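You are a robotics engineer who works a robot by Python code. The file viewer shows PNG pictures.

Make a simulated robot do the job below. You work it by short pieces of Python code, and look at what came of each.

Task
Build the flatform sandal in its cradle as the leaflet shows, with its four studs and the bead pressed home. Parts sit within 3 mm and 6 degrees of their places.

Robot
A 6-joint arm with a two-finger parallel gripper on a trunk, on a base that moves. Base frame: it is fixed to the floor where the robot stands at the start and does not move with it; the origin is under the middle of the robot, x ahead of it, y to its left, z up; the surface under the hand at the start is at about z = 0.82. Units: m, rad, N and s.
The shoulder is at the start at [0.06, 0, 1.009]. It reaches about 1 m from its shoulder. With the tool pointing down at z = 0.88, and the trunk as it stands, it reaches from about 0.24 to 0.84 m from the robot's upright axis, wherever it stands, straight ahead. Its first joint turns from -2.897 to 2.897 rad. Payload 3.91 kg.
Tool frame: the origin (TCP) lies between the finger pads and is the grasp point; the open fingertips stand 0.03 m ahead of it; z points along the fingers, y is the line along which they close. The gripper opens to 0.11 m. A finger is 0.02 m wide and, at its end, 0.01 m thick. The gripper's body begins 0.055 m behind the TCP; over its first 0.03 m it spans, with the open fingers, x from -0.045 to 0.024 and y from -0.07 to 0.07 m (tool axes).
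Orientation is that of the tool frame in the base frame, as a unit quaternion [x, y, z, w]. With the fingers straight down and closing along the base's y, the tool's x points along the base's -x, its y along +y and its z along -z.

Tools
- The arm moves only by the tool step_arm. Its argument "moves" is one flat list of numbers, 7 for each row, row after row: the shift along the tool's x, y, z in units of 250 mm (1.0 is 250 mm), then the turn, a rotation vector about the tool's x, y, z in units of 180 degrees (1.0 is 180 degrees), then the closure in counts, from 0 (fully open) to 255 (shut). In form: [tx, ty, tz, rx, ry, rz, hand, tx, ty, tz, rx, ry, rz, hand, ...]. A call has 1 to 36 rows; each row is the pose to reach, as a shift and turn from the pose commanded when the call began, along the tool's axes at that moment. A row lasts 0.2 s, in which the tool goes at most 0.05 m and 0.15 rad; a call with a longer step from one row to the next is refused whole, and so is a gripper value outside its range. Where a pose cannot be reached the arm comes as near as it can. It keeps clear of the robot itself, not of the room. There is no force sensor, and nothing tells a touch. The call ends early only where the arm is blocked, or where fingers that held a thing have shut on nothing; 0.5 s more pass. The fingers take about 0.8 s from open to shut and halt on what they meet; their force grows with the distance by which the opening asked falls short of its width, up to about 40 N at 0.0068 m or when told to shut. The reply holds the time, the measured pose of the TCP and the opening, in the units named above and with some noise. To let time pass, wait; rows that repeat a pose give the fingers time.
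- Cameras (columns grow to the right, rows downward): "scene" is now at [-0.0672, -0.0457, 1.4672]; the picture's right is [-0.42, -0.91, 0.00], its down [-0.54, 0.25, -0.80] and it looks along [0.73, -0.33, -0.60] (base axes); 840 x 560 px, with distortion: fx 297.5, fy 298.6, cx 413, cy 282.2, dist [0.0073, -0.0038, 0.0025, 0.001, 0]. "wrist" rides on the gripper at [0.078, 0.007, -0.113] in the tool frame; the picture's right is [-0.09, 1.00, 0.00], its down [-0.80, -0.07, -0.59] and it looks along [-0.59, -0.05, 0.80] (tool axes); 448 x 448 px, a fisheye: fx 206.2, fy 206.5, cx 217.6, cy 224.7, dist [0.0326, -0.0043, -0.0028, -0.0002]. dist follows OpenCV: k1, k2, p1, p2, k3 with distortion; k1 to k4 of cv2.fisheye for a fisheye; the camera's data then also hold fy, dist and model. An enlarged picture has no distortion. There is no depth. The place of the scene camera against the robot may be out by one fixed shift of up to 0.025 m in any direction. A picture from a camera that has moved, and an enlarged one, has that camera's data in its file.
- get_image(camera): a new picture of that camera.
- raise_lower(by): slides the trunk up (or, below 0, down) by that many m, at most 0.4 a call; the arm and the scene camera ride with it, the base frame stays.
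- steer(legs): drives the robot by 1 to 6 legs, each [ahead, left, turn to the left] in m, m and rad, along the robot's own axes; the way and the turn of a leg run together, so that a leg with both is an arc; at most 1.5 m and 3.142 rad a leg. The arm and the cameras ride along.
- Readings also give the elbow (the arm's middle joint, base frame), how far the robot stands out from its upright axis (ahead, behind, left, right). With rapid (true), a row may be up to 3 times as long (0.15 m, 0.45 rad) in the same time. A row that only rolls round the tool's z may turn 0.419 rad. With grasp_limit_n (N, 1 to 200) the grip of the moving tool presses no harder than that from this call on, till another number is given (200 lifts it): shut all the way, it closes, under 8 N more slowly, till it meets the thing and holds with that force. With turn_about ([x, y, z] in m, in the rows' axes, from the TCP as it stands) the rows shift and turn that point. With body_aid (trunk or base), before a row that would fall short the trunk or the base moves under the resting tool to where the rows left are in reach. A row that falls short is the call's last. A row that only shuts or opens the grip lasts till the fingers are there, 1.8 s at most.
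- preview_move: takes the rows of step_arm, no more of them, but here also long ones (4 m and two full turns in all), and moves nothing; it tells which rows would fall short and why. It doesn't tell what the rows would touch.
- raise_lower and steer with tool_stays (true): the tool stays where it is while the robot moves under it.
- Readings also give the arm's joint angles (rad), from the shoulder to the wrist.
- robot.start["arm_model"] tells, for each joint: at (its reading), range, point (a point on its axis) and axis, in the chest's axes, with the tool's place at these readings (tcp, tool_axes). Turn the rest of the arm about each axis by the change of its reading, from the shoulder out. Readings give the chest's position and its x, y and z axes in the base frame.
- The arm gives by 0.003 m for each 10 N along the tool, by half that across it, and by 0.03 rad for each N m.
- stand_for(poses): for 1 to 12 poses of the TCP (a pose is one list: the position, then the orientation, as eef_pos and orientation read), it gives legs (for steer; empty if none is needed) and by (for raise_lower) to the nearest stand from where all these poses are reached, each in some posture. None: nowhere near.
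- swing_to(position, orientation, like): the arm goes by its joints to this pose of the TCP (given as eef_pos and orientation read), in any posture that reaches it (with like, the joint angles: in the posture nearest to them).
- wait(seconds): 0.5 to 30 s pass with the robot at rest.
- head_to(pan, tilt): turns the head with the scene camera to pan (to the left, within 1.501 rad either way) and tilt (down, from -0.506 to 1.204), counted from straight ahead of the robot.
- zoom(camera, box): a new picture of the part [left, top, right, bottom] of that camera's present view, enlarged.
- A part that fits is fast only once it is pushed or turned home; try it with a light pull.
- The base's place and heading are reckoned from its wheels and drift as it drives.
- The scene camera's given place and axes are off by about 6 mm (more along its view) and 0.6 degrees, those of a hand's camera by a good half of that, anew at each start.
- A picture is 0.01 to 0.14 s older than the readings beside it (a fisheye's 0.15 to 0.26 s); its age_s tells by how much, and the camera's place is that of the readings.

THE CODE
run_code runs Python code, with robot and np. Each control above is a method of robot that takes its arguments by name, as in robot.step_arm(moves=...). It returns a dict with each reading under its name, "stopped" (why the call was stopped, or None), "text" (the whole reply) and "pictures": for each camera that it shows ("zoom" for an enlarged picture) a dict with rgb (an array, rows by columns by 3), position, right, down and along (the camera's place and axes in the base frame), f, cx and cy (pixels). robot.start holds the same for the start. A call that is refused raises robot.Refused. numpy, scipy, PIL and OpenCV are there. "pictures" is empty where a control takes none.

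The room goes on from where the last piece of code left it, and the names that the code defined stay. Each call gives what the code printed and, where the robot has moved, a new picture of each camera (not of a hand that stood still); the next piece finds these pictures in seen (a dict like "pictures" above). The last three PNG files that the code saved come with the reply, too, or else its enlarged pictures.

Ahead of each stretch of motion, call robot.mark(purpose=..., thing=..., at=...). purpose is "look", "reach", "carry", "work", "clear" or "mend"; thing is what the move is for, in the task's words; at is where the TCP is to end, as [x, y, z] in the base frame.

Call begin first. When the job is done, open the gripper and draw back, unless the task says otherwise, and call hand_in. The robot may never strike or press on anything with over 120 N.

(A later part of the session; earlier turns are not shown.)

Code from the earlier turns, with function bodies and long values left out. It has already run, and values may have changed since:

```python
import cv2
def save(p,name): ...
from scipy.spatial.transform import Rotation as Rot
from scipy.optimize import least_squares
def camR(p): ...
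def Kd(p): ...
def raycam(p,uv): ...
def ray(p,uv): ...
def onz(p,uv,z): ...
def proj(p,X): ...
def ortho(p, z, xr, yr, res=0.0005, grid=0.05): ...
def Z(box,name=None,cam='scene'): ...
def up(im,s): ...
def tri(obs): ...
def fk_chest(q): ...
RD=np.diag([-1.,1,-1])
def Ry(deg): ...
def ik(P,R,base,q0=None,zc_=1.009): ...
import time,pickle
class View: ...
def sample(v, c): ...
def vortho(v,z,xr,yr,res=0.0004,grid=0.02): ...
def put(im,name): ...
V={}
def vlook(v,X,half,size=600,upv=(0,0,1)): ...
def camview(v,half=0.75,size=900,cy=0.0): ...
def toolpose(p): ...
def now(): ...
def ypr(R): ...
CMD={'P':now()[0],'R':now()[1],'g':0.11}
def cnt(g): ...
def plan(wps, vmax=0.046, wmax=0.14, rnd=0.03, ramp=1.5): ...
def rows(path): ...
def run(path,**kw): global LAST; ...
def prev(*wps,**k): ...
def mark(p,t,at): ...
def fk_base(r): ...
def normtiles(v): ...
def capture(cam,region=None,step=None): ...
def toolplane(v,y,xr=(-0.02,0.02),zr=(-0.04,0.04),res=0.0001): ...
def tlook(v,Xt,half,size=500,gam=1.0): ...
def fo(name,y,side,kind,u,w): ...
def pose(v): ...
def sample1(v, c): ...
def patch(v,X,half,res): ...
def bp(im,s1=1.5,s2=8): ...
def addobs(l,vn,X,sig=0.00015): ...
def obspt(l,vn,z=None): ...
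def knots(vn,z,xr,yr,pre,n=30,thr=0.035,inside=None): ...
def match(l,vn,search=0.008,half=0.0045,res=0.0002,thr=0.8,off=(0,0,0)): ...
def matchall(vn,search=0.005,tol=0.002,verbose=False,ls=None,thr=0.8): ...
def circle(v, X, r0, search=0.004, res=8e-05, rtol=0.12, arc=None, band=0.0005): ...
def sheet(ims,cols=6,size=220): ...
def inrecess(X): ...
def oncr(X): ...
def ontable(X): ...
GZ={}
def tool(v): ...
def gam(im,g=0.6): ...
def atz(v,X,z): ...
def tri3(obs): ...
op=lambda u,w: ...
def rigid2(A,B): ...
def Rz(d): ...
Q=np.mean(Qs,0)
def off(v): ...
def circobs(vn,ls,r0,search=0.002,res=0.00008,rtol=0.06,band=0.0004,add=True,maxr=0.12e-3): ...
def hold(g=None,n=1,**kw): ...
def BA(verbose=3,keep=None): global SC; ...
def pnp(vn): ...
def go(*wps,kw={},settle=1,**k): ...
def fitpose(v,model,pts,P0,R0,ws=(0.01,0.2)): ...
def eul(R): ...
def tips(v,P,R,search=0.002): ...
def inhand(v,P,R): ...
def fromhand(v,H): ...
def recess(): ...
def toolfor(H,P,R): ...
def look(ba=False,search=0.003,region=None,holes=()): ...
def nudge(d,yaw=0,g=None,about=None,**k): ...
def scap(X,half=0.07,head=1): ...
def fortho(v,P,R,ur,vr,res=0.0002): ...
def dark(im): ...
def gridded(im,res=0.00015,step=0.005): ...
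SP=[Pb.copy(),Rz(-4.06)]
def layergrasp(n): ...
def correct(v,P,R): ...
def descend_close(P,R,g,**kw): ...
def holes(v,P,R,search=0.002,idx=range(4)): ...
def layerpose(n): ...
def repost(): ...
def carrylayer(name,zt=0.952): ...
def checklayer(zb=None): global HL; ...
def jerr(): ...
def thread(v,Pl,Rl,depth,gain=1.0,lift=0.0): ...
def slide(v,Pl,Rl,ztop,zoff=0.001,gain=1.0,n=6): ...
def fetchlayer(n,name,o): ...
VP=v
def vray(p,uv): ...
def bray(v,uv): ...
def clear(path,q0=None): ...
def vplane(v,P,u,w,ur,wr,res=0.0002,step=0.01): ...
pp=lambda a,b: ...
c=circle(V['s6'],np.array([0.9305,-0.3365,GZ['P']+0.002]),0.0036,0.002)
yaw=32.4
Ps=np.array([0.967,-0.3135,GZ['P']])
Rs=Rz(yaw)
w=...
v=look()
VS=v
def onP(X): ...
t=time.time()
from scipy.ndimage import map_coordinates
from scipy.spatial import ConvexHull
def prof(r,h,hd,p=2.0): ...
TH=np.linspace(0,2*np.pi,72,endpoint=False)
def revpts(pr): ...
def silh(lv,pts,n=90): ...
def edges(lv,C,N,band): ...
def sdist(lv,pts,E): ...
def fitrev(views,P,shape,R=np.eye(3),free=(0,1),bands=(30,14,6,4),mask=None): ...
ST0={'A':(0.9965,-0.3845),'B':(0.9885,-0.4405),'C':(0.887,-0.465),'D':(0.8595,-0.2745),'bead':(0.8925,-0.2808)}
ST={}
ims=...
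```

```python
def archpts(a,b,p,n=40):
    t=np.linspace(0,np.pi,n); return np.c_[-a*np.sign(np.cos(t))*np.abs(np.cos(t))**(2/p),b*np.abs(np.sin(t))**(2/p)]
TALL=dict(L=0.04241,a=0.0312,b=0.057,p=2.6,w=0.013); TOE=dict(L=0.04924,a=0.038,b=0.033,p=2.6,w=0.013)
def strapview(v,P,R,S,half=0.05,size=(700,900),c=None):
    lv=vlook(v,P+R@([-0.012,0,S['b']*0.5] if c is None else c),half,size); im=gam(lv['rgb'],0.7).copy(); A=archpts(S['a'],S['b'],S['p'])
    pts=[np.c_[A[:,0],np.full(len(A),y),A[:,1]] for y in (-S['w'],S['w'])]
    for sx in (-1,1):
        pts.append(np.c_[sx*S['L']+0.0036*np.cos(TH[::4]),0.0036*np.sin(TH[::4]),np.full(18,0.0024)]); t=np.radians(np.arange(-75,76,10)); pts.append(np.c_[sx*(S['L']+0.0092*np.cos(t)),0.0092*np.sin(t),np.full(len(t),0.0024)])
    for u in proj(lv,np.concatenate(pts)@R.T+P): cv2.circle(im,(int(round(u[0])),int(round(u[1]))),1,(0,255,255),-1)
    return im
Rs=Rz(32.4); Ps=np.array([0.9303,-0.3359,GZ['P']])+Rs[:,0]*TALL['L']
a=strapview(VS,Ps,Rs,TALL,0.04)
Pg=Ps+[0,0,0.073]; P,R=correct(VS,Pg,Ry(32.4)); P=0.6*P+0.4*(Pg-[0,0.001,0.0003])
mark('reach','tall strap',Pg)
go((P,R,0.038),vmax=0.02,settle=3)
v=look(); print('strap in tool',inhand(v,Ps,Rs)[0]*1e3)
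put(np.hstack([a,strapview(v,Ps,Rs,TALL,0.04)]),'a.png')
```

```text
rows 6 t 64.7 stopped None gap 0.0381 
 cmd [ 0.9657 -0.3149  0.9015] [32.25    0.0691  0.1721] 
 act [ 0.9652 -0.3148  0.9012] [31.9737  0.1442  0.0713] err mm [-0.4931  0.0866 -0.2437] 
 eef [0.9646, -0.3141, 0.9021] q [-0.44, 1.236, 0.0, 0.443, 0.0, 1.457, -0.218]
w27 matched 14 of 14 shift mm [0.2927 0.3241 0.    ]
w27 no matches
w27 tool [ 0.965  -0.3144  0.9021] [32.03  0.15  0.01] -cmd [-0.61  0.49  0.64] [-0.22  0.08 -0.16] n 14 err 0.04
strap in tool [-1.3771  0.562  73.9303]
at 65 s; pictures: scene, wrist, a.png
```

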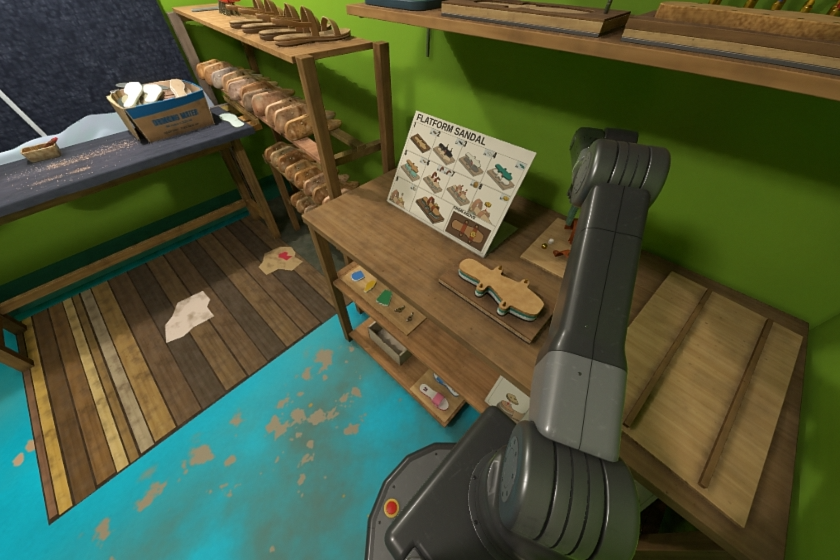

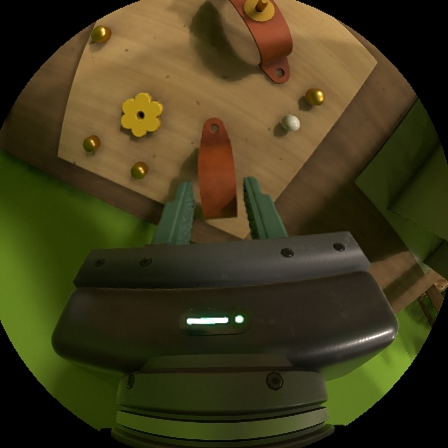

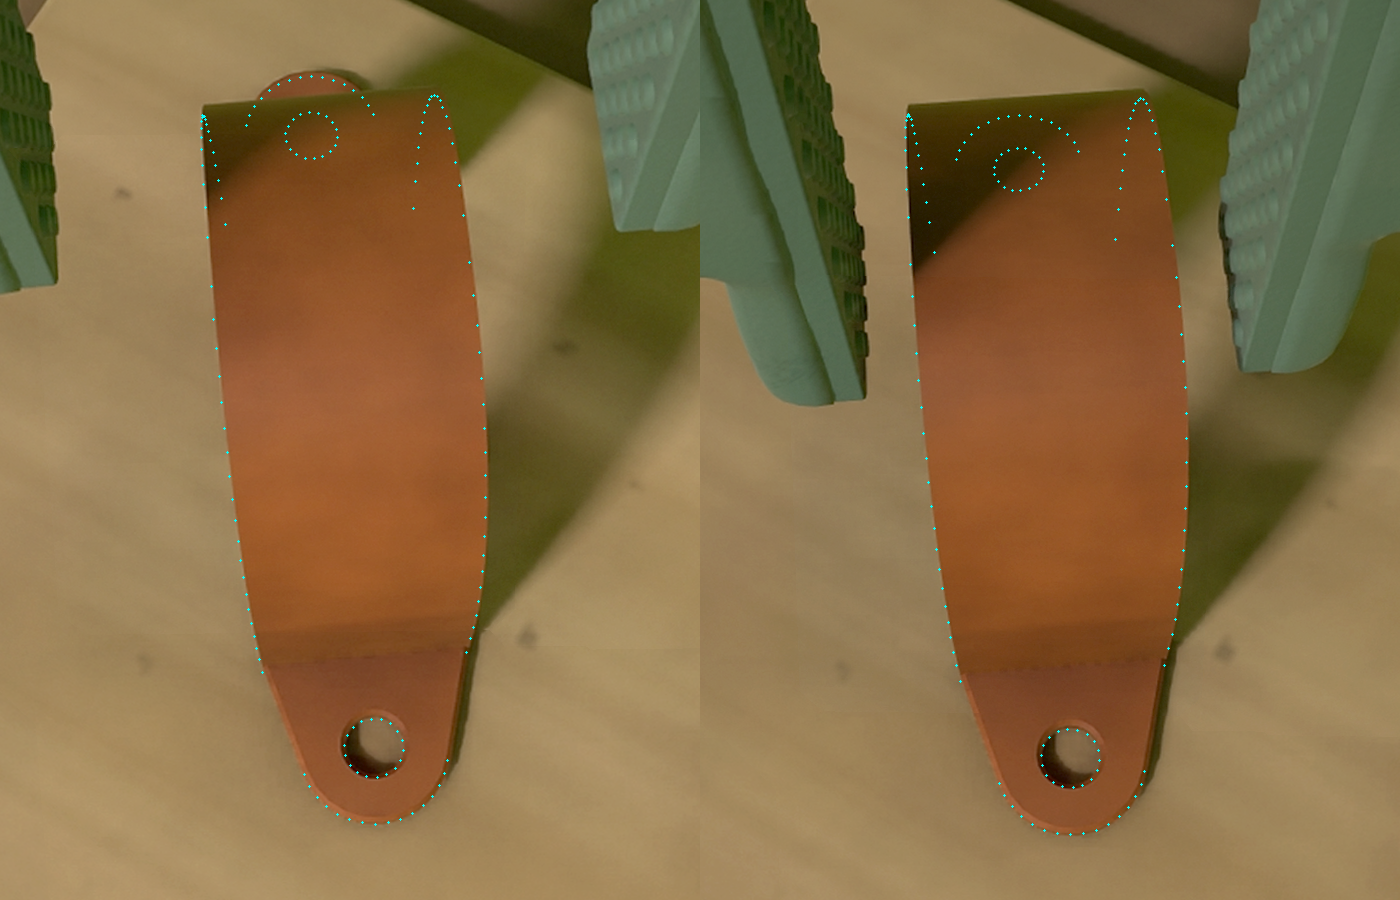

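```python
TALL.update(b=0.0577,p=2.68)
P=CMD['P']+CMD['R']@[0,0.0004,0]
run([(P,CMD['R'],CMD['g']),(P,CMD['R'],0.0)],grasp_limit_n=30)
v=look()
def fitstrap(v,P,R,S,free=(0,1,3,5),xr=(-1,-0.002),bands=(14,6,4)):
    lv=vlook(v,P+R@[-0.012,0,S['b']*0.5],0.04,(700,900)); A=archpts(S['a'],S['b'],S['p'],60); B=A[(A[:,0]>xr[0])&(A[:,0]<xr[1])&(A[:,1]>0.005)]
    curves=[np.c_[B[:,0],np.full(len(B),y),B[:,1]] for y in (-S['w'],S['w'])]; t=np.radians(np.arange(-70,71,7)); curves.append(np.c_[-(S['L']+0.0092*np.cos(t)),0.0092*np.sin(t),np.full(len(t),0.0015)])
    curves.append(np.c_[-S['L']+0.0036*np.cos(TH[::2]),0.0036*np.sin(TH[::2]),np.full(36,0.0022)])
    oc=R.T@(pose(v)[0]-P); k=np.argmax((A[:,0]-oc[0])/(oc[2]-A[:,1])); curves.append(np.c_[np.full(12,A[k,0]),np.linspace(-0.011,0.011,12),np.full(12,A[k,1])])
    x=np.zeros(6); free=list(free); T=lambda x,c:c@(R@Rot.from_rotvec(x[3:]).as_matrix()).T+P+R@x[:3]
    for band in bands:
        E=[];Ns=[]
        for c in curves:
            C=proj(lv,T(x,c)); t=np.gradient(C,axis=0); N=np.c_[t[:,1],-t[:,0]]; N/=np.linalg.norm(N,axis=1,keepdims=True); E.append(edges(lv,C,N,band)); Ns.append(N)
        E=np.concatenate(E); Ns=np.concatenate(Ns); c=np.concatenate(curves)
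        def f(y):
            z=x.copy(); z[free]=y; return np.r_[((proj(lv,T(z,c))-E)*Ns).sum(1),z[3:]/0.03]
        s=least_squares(f,x[free],loss='cauchy',f_scale=1.5,x_scale=1e-3); x[free]=s.x
    P,R=P+R@x[:3],R@Rot.from_rotvec(x[3:]).as_matrix(); print('strap',P,eul(R),'d',(x[:3]*1e3).round(2),'res px',np.median(np.abs(s.fun)).round(2)); return P,R
print('before'); fitstrap(V['w27'],Ps,Rs,TALL,xr=(-1,0.02)); fitstrap(VS,Ps,Rs,TALL,xr=(-1,0.02))
Ps2,Rs2=fitstrap(v,Ps,Rs,TALL,xr=(-1,0.02)); HS=inhand(v,Ps2,Rs2); print(HS[0]*1e3,eul(RD@HS[1]),'crown in tool',(HS[0]+HS[1]@[0,0,0.056])*1e3)
put(strapview(v,Ps2,Rs2,TALL,0.04),'a.png')
```

```text
rows 2 t 66.0 stopped None gap 0.0249 
 cmd [ 0.9654 -0.3145  0.9015] [32.25    0.0691  0.1721] 
 act [ 0.9638 -0.3138  0.9015] [31.9983  0.0026 -0.0923] err mm [-1.674   0.7557  0.0814] 
 eef [0.9656, -0.3124, 0.9032] q [-0.442, 1.239, 0.0, 0.438, -0.002, 1.464, -0.216]
w28 matched 14 of 14 shift mm [-0.4239  0.1421  0.    ]
w28 no matches
w28 tool [ 0.9656 -0.3135  0.9022] [32.04  0.02 -0.08] -cmd [0.14 1.01 0.69] [-0.21 -0.05 -0.25] n 14 err 0.04
before
strap [ 0.9662 -0.3133  0.8282] [32.3   0.    0.01] d [ 0.08 -0.15  0.  ] res px 0.48
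strap [ 0.9663 -0.3133  0.8282] [32.27  0.    0.02] d [ 0.11 -0.2   0.  ] res px 0.47
strap [ 0.9665 -0.3129  0.8282] [32.24  0.    0.15] d [ 0.51 -0.02  0.  ] res px 0.48
[-1.1821  0.1078 73.9848] [ 0.21 -0.03  0.23] crown in tool [-1.1566 -0.1131 17.9852]
at 66 s; pictures: scene, wrist, a.png
```

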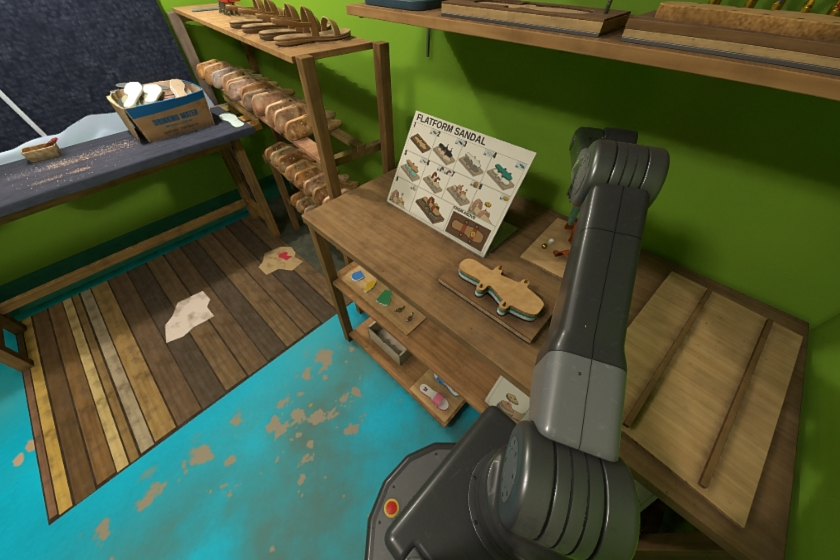

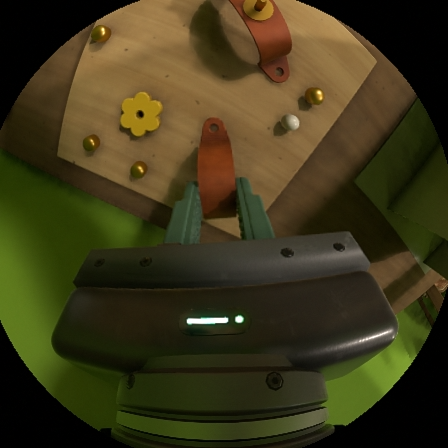

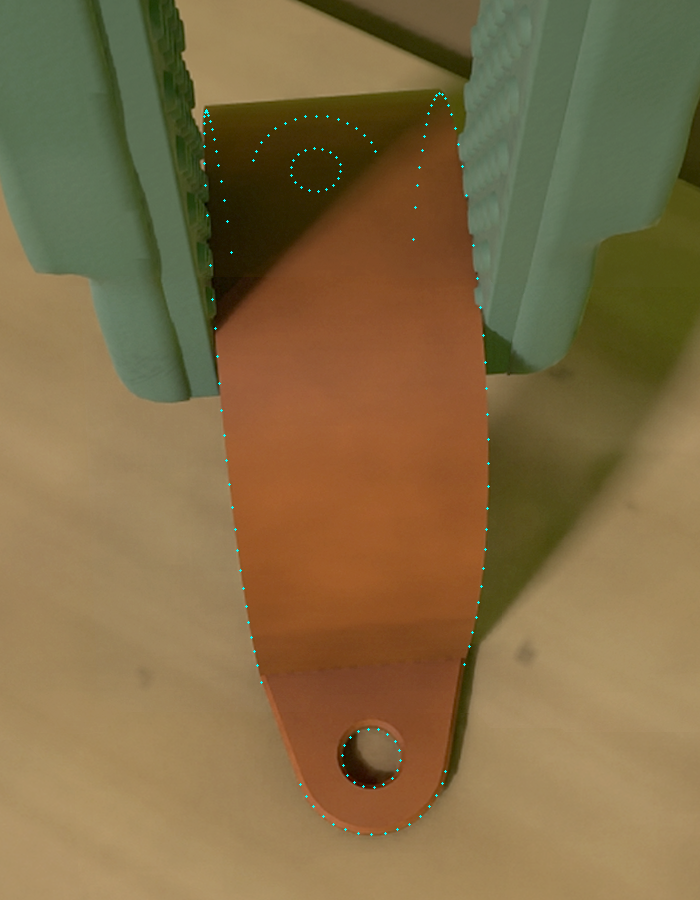

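```python
Pb,Rb,_=tips(VP,*SP); SP[:]=[Pb,Rz(eul(Rb)[0])]
def post(i): return SP[0]+SP[1]@Q[i]
COFF=np.array([-0.0002,0.0002,0.0007])
Pt,Rt=toolfor(HS,SP[0]+[0,0,0.004],SP[1]); Pt=Pt-COFF
w=[(np.r_[CMD['P'][:2],0.96],None,None),((0.77,-0.305,0.978),Ry(10),None),(np.r_[Pt[:2],0.98],Rt,None),(Pt,Rt,None)]
clear(plan(w,ramp=2.5))
mark('carry','tall strap',Pt-[0,0,0.013])
go(*w,ramp=2.5,settle=2)
def checkstrap(S,i0,i1):
    global HS
    v=look(); P,R=fitstrap(v,*fromhand(v,HS),S,xr=(-1,0.02) if S is TALL else (-1,-0.012)); HS=inhand(v,P,R); print('inhand',HS[0]*1e3,eul(RD@HS[1]))
    print('far hole - tip',(P+R[:,0]*S['L']-post(i0))*1e3,'near hole - tip',(P-R[:,0]*S['L']-post(i1))*1e3)
    s=scap(P,0.08); put(np.hstack([strapview(v,P,R,S,0.045),gam(vlook(s,P+[0,0,0.01],0.055,(700,900))['rgb'],0.8)]),'a.png'); return v,P,R
v,Ps2,Rs2=checkstrap(TALL,0,1)
def seetips(v,idx,search=0.0015):
    ims=[]
    for i in idx:
        c=circle(v,post(i),0.0015,search,0.00005,0.06,band=0.0002); print('tip',i,((c[0]-post(i))*1e3).round(2),round(c[1]*2e3,2),round(c[2]*1e3,3)); ims.append(c[3])
    put(sheet(ims,4),'b.png')
seetips(v,[1,2,3])
```

```text
tips [0, 1, 2, 3] [ 0.6116 -0.2265  0.8817] [-3.81  0.08 -0.06] [0.05 0.05 0.05 0.05]
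clear leaflet/wall/shelf [0.058 0.023 0.043] ikerr 0.0 j7 -0.22 0.85 elbow min 0.38 rows 12
rows 14 t 69.5 stopped None gap 0.0249 
 cmd [ 0.6107 -0.2265  0.959 ] [-4.0164 -0.0419 -0.2236] 
 act [ 0.6102 -0.2262  0.9614] [-3.9029  0.0373 -0.3347] err mm [-0.4859  0.3181  2.4399] 
 eef [0.6106, -0.2254, 0.9612] q [-0.885, 0.545, 0.0, 1.597, -0.005, 1.002, 0.857]
w29 matched 22 of 26 shift mm [ 1.2367 -0.6174  0.    ]
w29 matched 5 of 5 shift mm [-0.2522  0.4196  0.    ]
w29 tool [ 0.6094 -0.225   0.9619] [-3.85  0.02 -0.32] -cmd [-1.28  1.44  2.89] [ 0.17  0.06 -0.1 ] n 27 err 0.1
strap [ 0.6106 -0.2254  0.8879] [-3.63 -0.06 -0.11] d [0.01 0.03 0.  ] res px 0.5
inhand [-1.194   0.1332 73.9847] [ 0.22 -0.03  0.21]
far hole - tip [-0.9863  1.2759  6.2415] near hole - tip [-1.0045  1.0114  6.1488]
tip 1 [0.02 0.16 0.  ] 2.96 0.011
tip 2 [-0.1   0.31  0.  ] 2.9 0.034
tip 3 [0.05 0.21 0.  ] 2.95 0.023
at 70 s; pictures: scene, wrist, a.png, b.png
```

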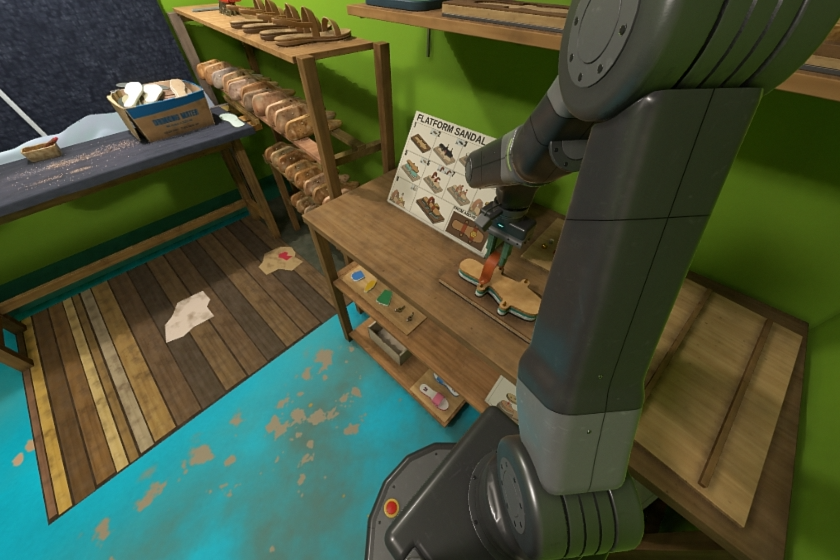

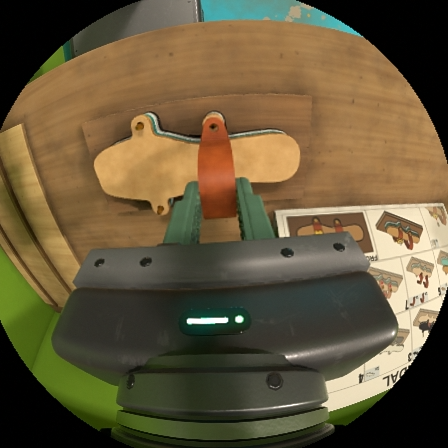

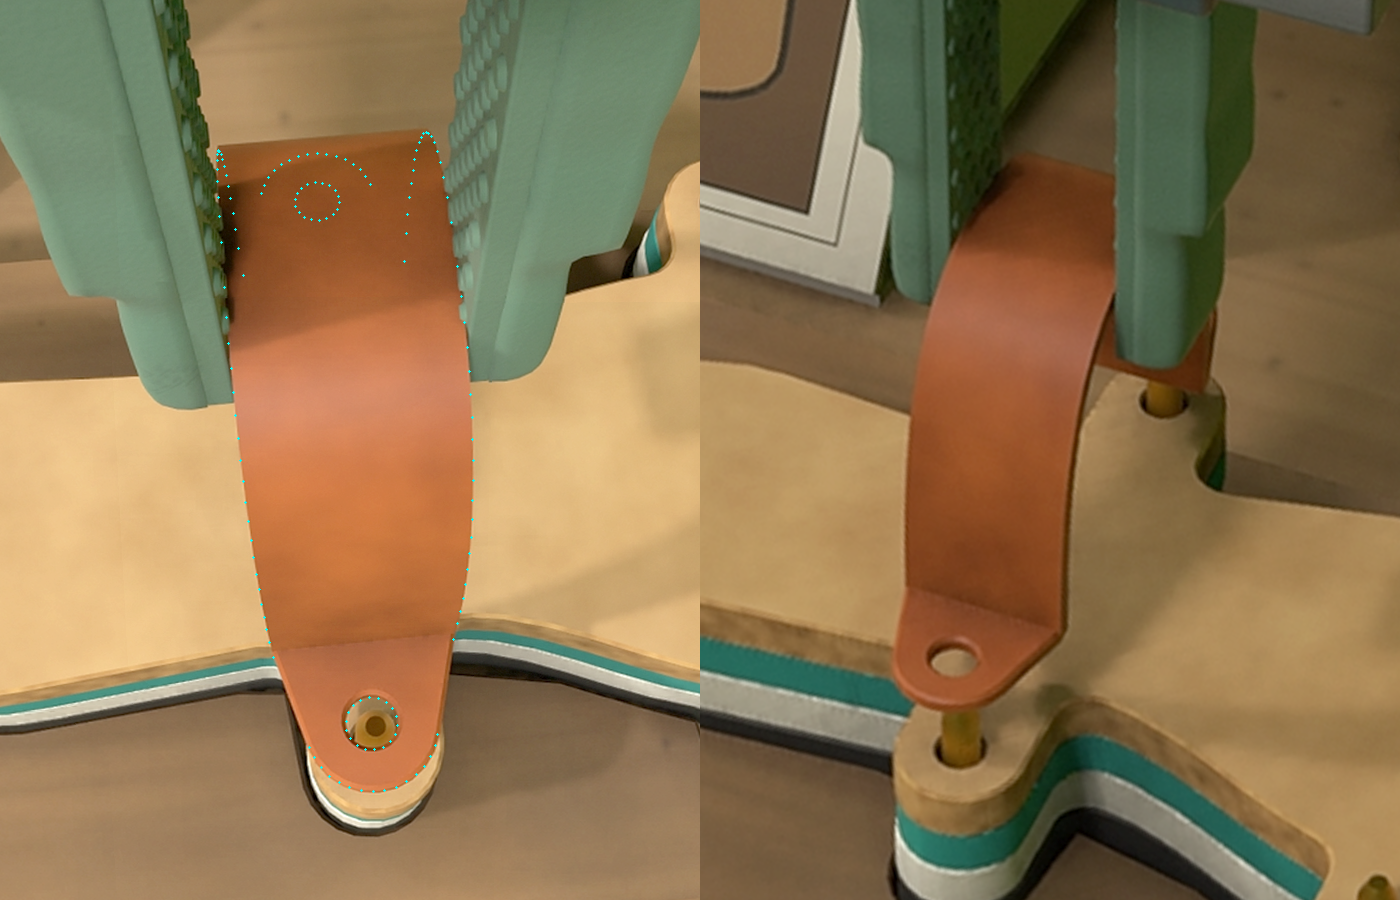

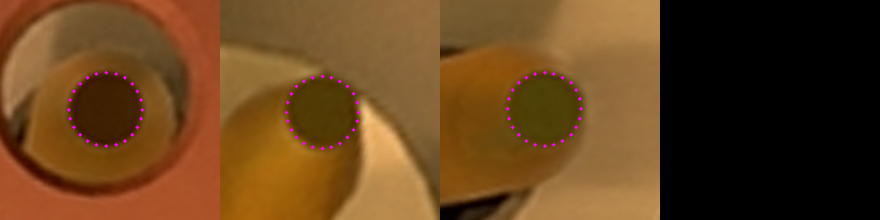

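```python
def lower(dxy,zf,yaw=0,n=5,g=None,hold_=2,**kw):
    P=CMD['P']+np.r_[dxy,0]; R=Rz(yaw)@CMD['R']; k=np.arange(n)+0.5; w=np.cumsum(np.minimum(1,np.minimum(k,n-k)/2.0)**1.3); w/=w[-1]
    return run([(np.r_[P[:2],P[2]+(zf-P[2])*a],R,CMD['g'] if g is None else g) for a in list(w)+[1]*hold_],**kw)
lower([0.0005,-0.0005],0.9448,-0.12,n=6)
v,Ps2,Rs2=checkstrap(TALL,0,1); v.touch=1; seetips(v,[1,2,3])
```

```text
rows 8 t 71.2 stopped None gap 0.0249 
 cmd [ 0.6112 -0.227   0.9448] [-4.1364 -0.0424 -0.2235] 
 act [ 0.6103 -0.2256  0.9467] [-3.8482  0.1751 -0.2934] err mm [-0.903   1.3739  1.9009] 
 eef [0.6111, -0.2242, 0.9459] q [-0.883, 0.567, 0.0, 1.613, -0.005, 0.962, 0.855]
w30 matched 25 of 25 shift mm [0.6573 0.3566 0.    ]
w30 matched 1 of 1 shift mm [-0.0417  0.0939  0.    ]
w30 tool [ 0.6108 -0.2258  0.9459] [-3.85  0.03 -0.31] -cmd [-0.41  1.14  1.14] [ 0.29  0.08 -0.09] n 26 err 0.08
strap [ 0.612  -0.2262  0.872 ] [-3.67 -0.08 -0.13] d [-0.06 -0.03  0.  ] res px 0.5
inhand [-1.1356  0.0983 73.9848] [ 0.18 -0.03  0.17]
far hole - tip [ 0.3451  0.4276 -9.6834] near hole - tip [ 0.3304  0.2189 -9.8031]
tip 1 [0.01 0.14 0.  ] 3.01 0.012
tip 2 [-0.06  0.31  0.  ] 2.88 0.015
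tip 3 [0.02 0.22 0.  ] 2.95 0.013
at 71 s; pictures: scene, wrist, a.png, b.png
```

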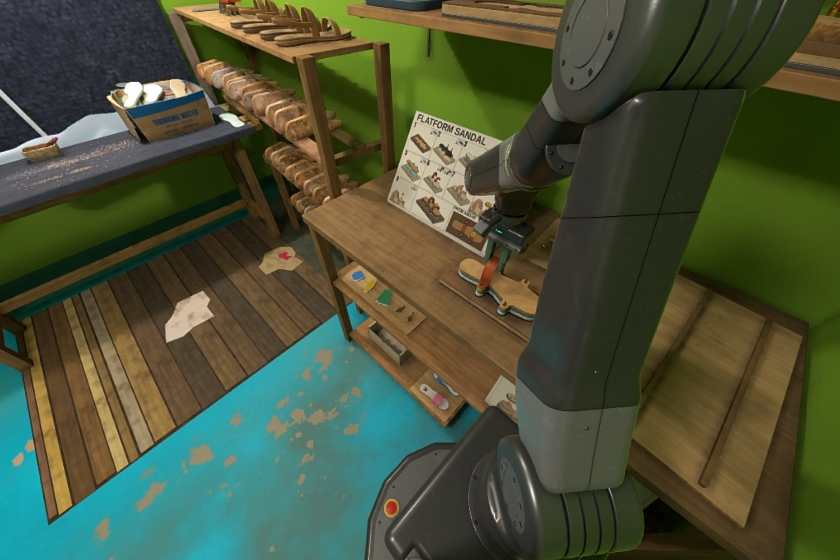

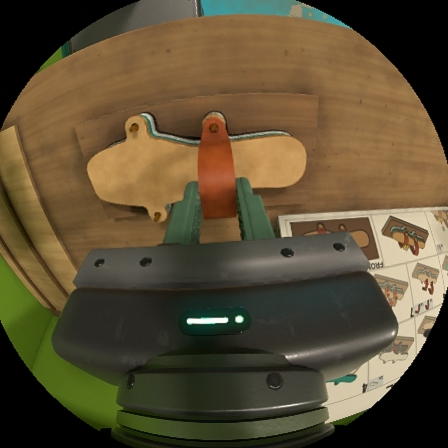

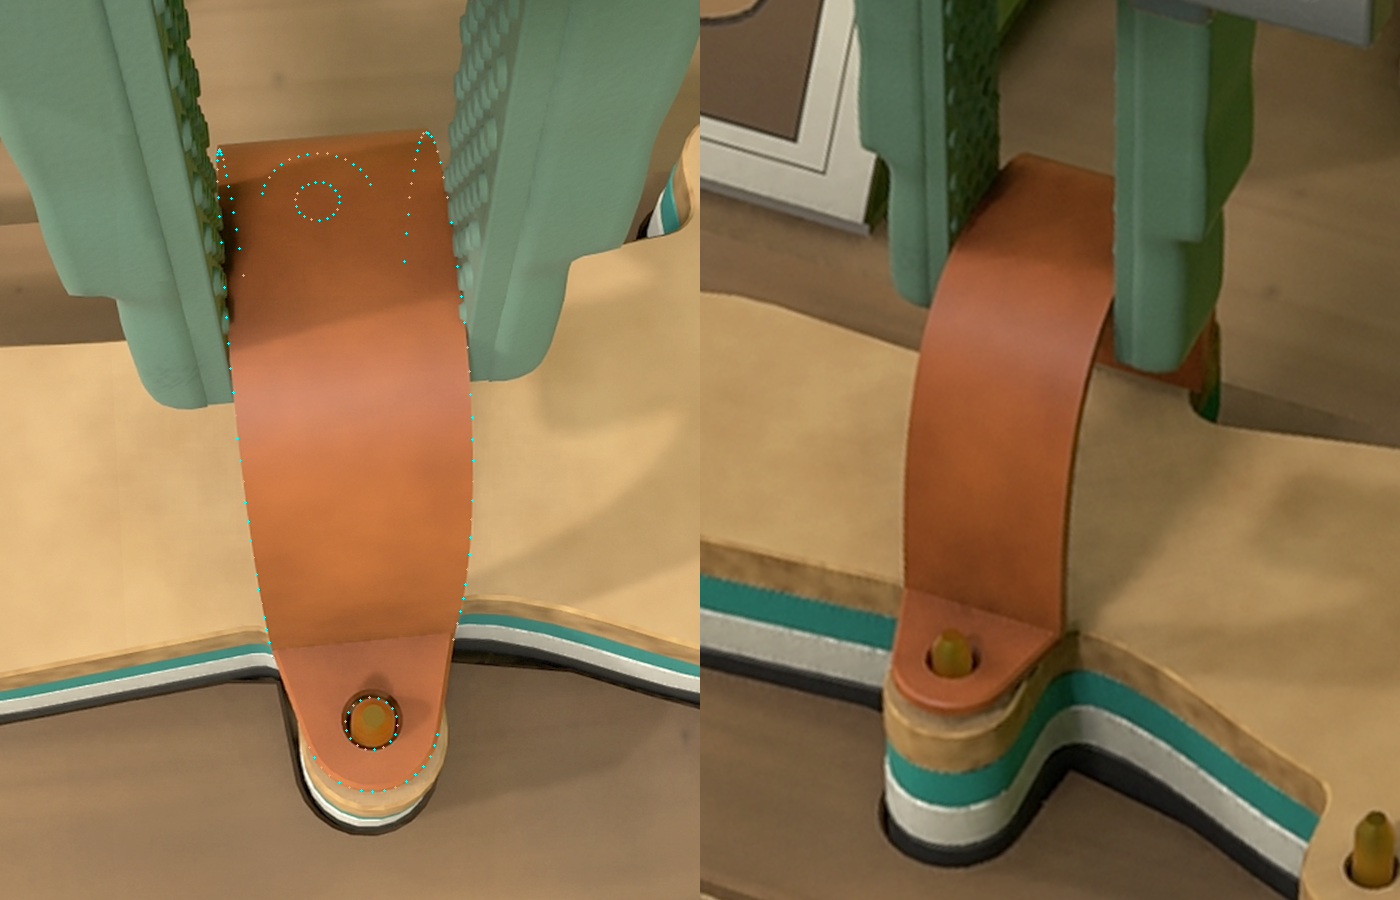

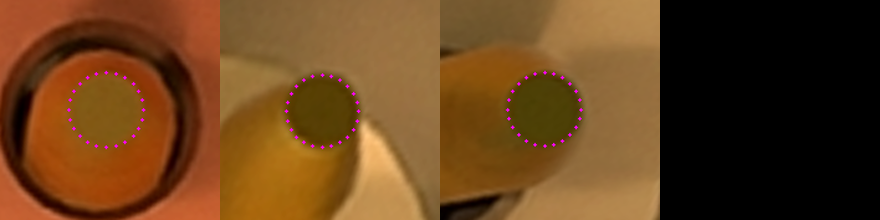

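```python
mark('clear','tall strap',CMD['P'])
P=CMD['P']-[0,0,0.0007]; run([(P,CMD['R'],0),(P,CMD['R'],0.042)])
v=look(); P1,R1=fitstrap(v,Ps2-[0,0,0.0008],Rs2,TALL,free=(0,1,2,3,5),xr=(-1,0.02)); seetips(v,[1,2,3]); print('below tips',SP[0][2]-P1[2])
Rt_=Rz(56.73); Pt_=np.array([0.8328,-0.35225,GZ['P']])
put(np.vstack([np.hstack([vplane(V[n],Pt_+Rt_[:,1]*0.013,Rt_[:,0],Rt_[:,2],(-0.06,0.06),(-0.01,0.06)) for n in ('s6','w1')]),np.hstack([vplane(V[n],Pt_,Rt_[:,0],Rt_[:,2],(-0.06,0.06),(-0.01,0.06)) for n in ('s6','w1')])]),'a.png')
ob=[];ims=[]
for z,r0,nm in ((0.034,0.01,'disc'),(0.050,0.0015,'pin')):
    X1=atz(VS,np.array([0.8185,-0.354,GZ['P']]) if nm=='disc' else np.array([0.8105,-0.3545,GZ['P']]),GZ['P']+z); X2=atz(V['w1'],np.array([0.857,-0.3513,GZ['P']+0.003]) if nm=='disc' else np.array([0.869,-0.3503,GZ['P']+0.003]),GZ['P']+z)
    cs=[circle(vv,X,r0,0.0008,0.00006,0.06,band=0.0003) for vv,X in ((VS,X1),(V['w1'],X2))]; ims+=[c[3] for c in cs]; X,e=tri3([(VS,cs[0][0]),(V['w1'],cs[1][0])]); print(nm,(X-Pt_)@Rt_*1e3,e,[c[1] for c in cs])
put(sheet(ims,4),'c.png')
```

```text
rows 2 t 72.1 stopped None gap 0.0421 
 cmd [ 0.6112 -0.227   0.9441] [-4.1364 -0.0424 -0.2235] 
 act [ 0.61   -0.2265  0.945 ] [-4.3715  0.0463 -0.3593] err mm [-1.1713  0.4377  0.9457] 
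 eef [0.609, -0.2263, 0.9454] q [-0.885, 0.567, 0.0, 1.616, -0.005, 0.96, 0.866]
w31 matched 25 of 26 shift mm [ 0.683  -0.0489  0.    ]
w31 matched 2 of 2 shift mm [-0.2109  0.3617  0.    ]
w31 tool [ 0.6098 -0.226   0.9453] [-4.33  0.   -0.39] -cmd [-1.37  0.97  1.19] [-0.2   0.05 -0.16] n 27 err 0.08
strap [ 0.611  -0.2264  0.8713] [-4.06 -0.08  0.01] d [-0.97 -0.27  0.11] res px 0.59
tip 1 [-0.    0.15  0.  ] 3.02 0.024
tip 2 [-1.54  0.23  0.  ] 2.73 0.087
tip 3 [0.02 0.25 0.  ] 2.95 0.011
below tips 0.010438344268727251
disc [ 0.0891 -0.3367 36.9842] [0.0248 0.0248] [np.float64(0.010138632185604107), np.float64(0.010053159422156819)]
pin [ 0.1165 -0.3252 51.9815] [0.0157 0.0157] [np.float64(0.0015389727471330807), np.float64(0.0014060840602517937)]
at 72 s; pictures: scene, wrist, b.png, a.png, c.png
```

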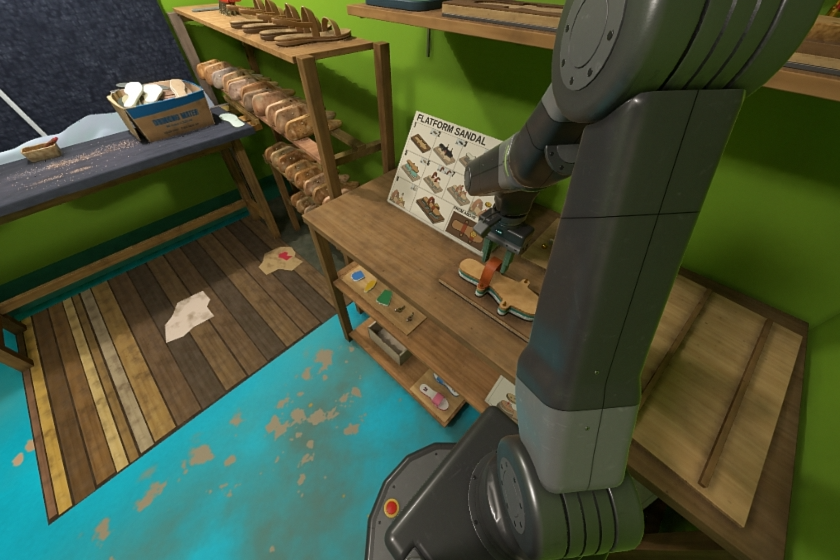

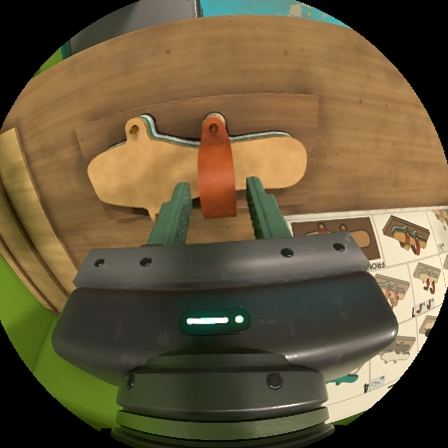

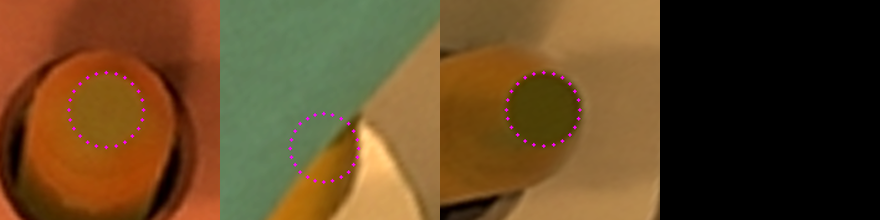

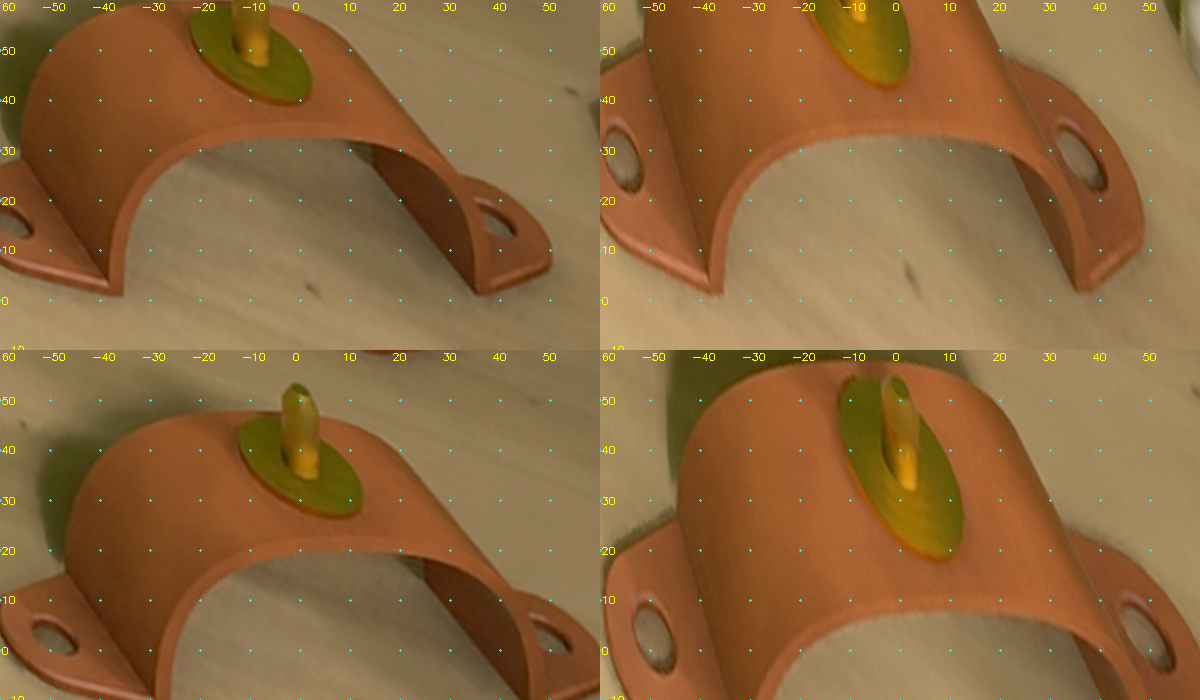

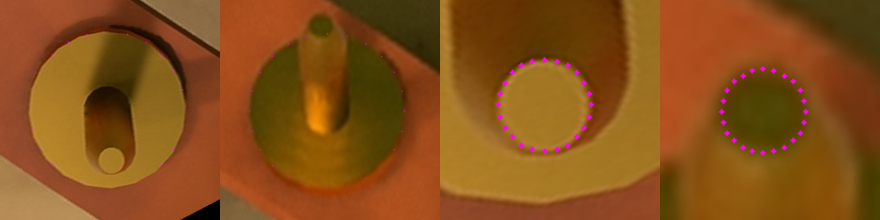

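```python
TOE.update(a=0.0382,b=0.035,p=2.7,w=0.0126)
Pt_=Pt_+Rt_@[0.0001,-0.0003,0]
Pg=Pt_+[0,0,0.053]; o=np.array([0,0.0008,0.0005])
w=[(np.r_[CMD['P'][:2],0.99],None,None),(np.r_[(Pg-o)[:2],0.955],Ry(56.7),0.042),(Pg-o,None,0.04)]
clear(plan(w,ramp=2.5))
mark('reach','toe strap',Pg)
go(*w,ramp=2.5,settle=3)
v=look(); Ps,Rs=fitstrap(v,Pt_,Rt_,TOE,xr=(-1,0.025)); print('strap in tool',inhand(v,Ps,Rs)[0]*1e3)
c=circle(v,Ps+[0,0,0.052],0.0015,0.0015,0.00005,0.06,band=0.0002); print('pin',(c[0]-Ps)@Rs*1e3)
put(strapview(v,Ps,Rs,TOE,0.045),'a.png')
```

```text
clear leaflet/wall/shelf [0.09  0.145 0.063] ikerr 0.0 j7 -0.64 0.85 elbow min 1.12 rows 13
rows 16 t 75.4 stopped None gap 0.039 
 cmd [ 0.8331 -0.3531  0.8807] [56.7  0.   0. ] 
 act [ 0.832  -0.3539  0.8821] [56.8494 -0.0096  0.0793] err mm [-1.1104 -0.7362  1.4038] 
 eef [0.8324, -0.3516, 0.8813] q [-0.454, 0.929, 0.0, 1.148, 0.002, 1.061, -0.637]
w32 matched 22 of 22 shift mm [ 0.3272 -0.379   0.    ]
w32 matched 2 of 2 shift mm [-0.0691  0.0142  0.    ]
w32 tool [ 0.8326 -0.3522  0.882 ] [56.87 -0.09 -0.02] -cmd [-0.52  0.97  1.34] [ 0.17 -0.09 -0.02] n 24 err 0.12
strap [ 0.8328 -0.3522  0.8282] [56.76  0.   -0.09] d [-0.1   0.31  0.  ] res px 0.91
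strap in tool [-0.1063 -0.2788 53.8424]
pin [ 0.2749 -0.3516 51.9995]
at 75 s; pictures: scene, wrist, a.png
```

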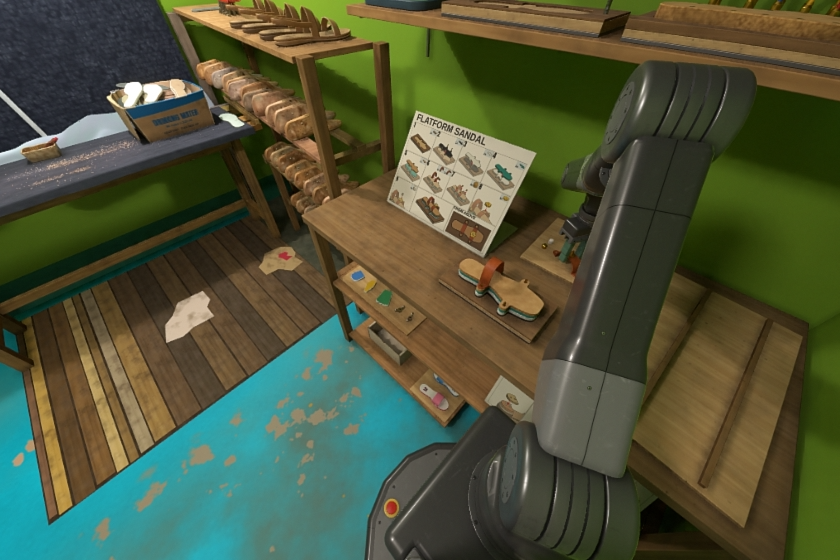

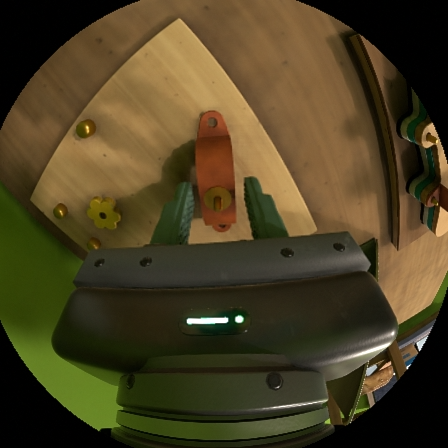

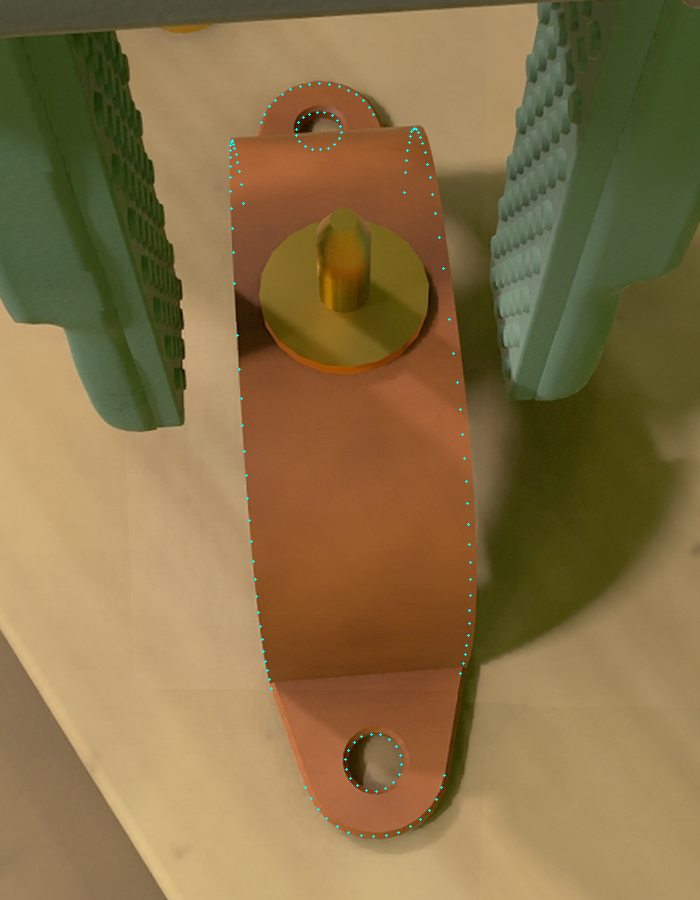

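```python
TOE.update(w=0.013,b=0.0353)
Ps,Rs=fitstrap(v,Pt_,Rt_,TOE,xr=(-1,0.025))
P=CMD['P']+CMD['R']@[0,-0.0004,0]
run([(P,CMD['R'],CMD['g']),(P,CMD['R'],0.0)])
v=look(); Ps2,Rs2=fitstrap(v,Ps,Rs,TOE,xr=(-1,0.025)); HS=inhand(v,Ps2,Rs2); print(HS[0]*1e3,eul(RD@HS[1]))
c=circle(v,Ps2+[0,0,0.052],0.0015,0.0015,0.00005,0.06,band=0.0002); print('pin',(c[0]-Ps2)@Rs2*1e3)
put(strapview(v,Ps2,Rs2,TOE,0.045),'a.png')
```

```text
strap [ 0.8329 -0.3523  0.8282] [56.77 -0.    0.38] d [-0.13  0.19  0.  ] res px 0.49
rows 2 t 76.8 stopped None gap 0.0251 
 cmd [ 0.8334 -0.3534  0.8807] [56.7  0.   0. ] 
 act [ 0.8326 -0.352   0.8815] [56.8815 -0.1013 -0.0948] err mm [-0.8602  1.367   0.8395] 
 eef [0.832, -0.3521, 0.8807] q [-0.454, 0.932, 0.0, 1.147, 0.0, 1.066, -0.637]
w33 matched 21 of 21 shift mm [-0.2769  0.0045  0.    ]
w33 matched 3 of 3 shift mm [0.0658 0.3546 0.    ]
w33 tool [ 0.8335 -0.3523  0.8814] [56.85 -0.25 -0.14] -cmd [0.03 1.07 0.69] [ 0.15 -0.25 -0.14] n 24 err 0.11
strap [ 0.8335 -0.3523  0.8282] [56.77 -0.    0.01] d [ 0.36 -0.53  0.  ] res px 0.53
[-0.2272 -0.1696 53.1904] [-0.07 -0.26 -0.12]
pin [ 0.4325  0.1778 52.    ]
at 77 s; pictures: scene, wrist, a.png
```

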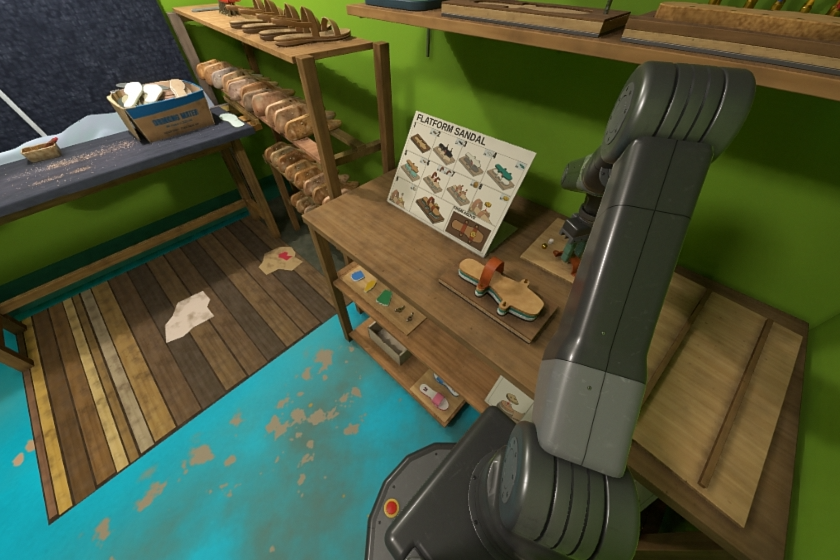

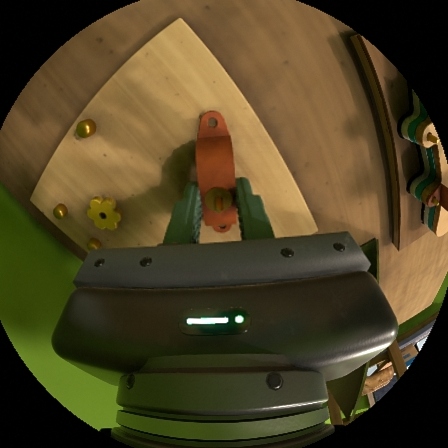

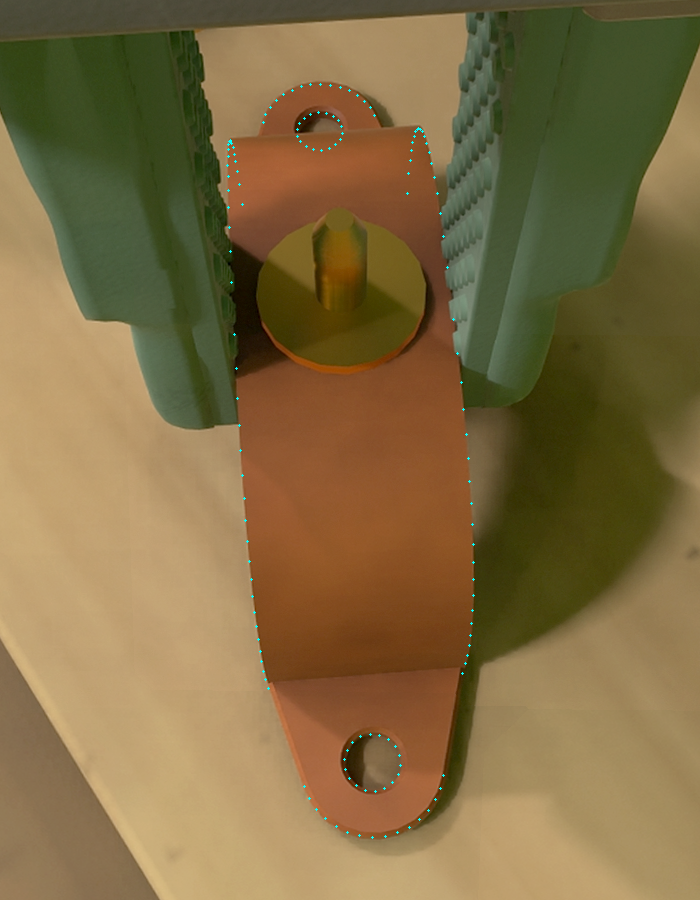

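```python
SP[0]=SP[0]+[0,0.0002,0]
COFF=np.array([-0.0007,0.0008,0.001])
Pt,Rt=toolfor(HS,(post(2)+post(3))/2+[0,0,0.003],SP[1]); Pt=Pt-COFF
w=[(np.r_[CMD['P'][:2],0.94],None,None),((0.70,-0.33,0.96),Ry(15),None),(np.r_[Pt[:2],0.96],Rt,None),(Pt,Rt,None)]
clear(plan(w,ramp=2.5))
mark('carry','toe strap',Pt-[0,0,0.013])
go(*w,ramp=2.5,settle=3)
v,Ps2,Rs2=checkstrap(TOE,2,3); seetips(v,[1,3])
```

```text
clear leaflet/wall/shelf [0.097 0.145 0.073] ikerr 0.0 j7 -0.64 0.72 elbow min 1.12 rows 12
rows 15 t 79.9 stopped None gap 0.0251 
 cmd [ 0.6049 -0.2987  0.9369] [-3.7369 -0.2476  0.1338] 
 act [ 0.6045 -0.2997  0.9367] [-3.664  -0.3609  0.1028] err mm [-0.3906 -1.0142 -0.1967] 
 eef [0.6045, -0.2979, 0.9364] q [-0.763, 0.506, 0.0, 1.752, 0.009, 0.887, 0.723]
w34 matched 22 of 23 shift mm [ 0.9278 -0.0017  0.    ]
w34 matched 3 of 3 shift mm [-0.2245  0.037   0.    ]
w34 tool [ 0.6044 -0.2983  0.9364] [-3.62 -0.48  0.16] -cmd [-0.5  0.4 -0.5] [ 0.12 -0.23  0.03] n 25 err 0.1
strap [ 0.604  -0.2984  0.8832] [-3.78  0.23 -0.24] d [-0.17 -0.16  0.  ] res px 0.47
inhand [-0.0589 -0.3253 53.1908] [-0.16 -0.26 -0.37]
far hole - tip [-0.1919 -0.4925  1.305 ] near hole - tip [-0.19   -0.5465  1.7068]
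tip 1 [ 0.02 -0.14  0.  ] 3.06 0.012
tip 3 [ 0.05 -0.04  0.  ] 2.98 0.013
at 80 s; pictures: scene, wrist, a.png, b.png
```

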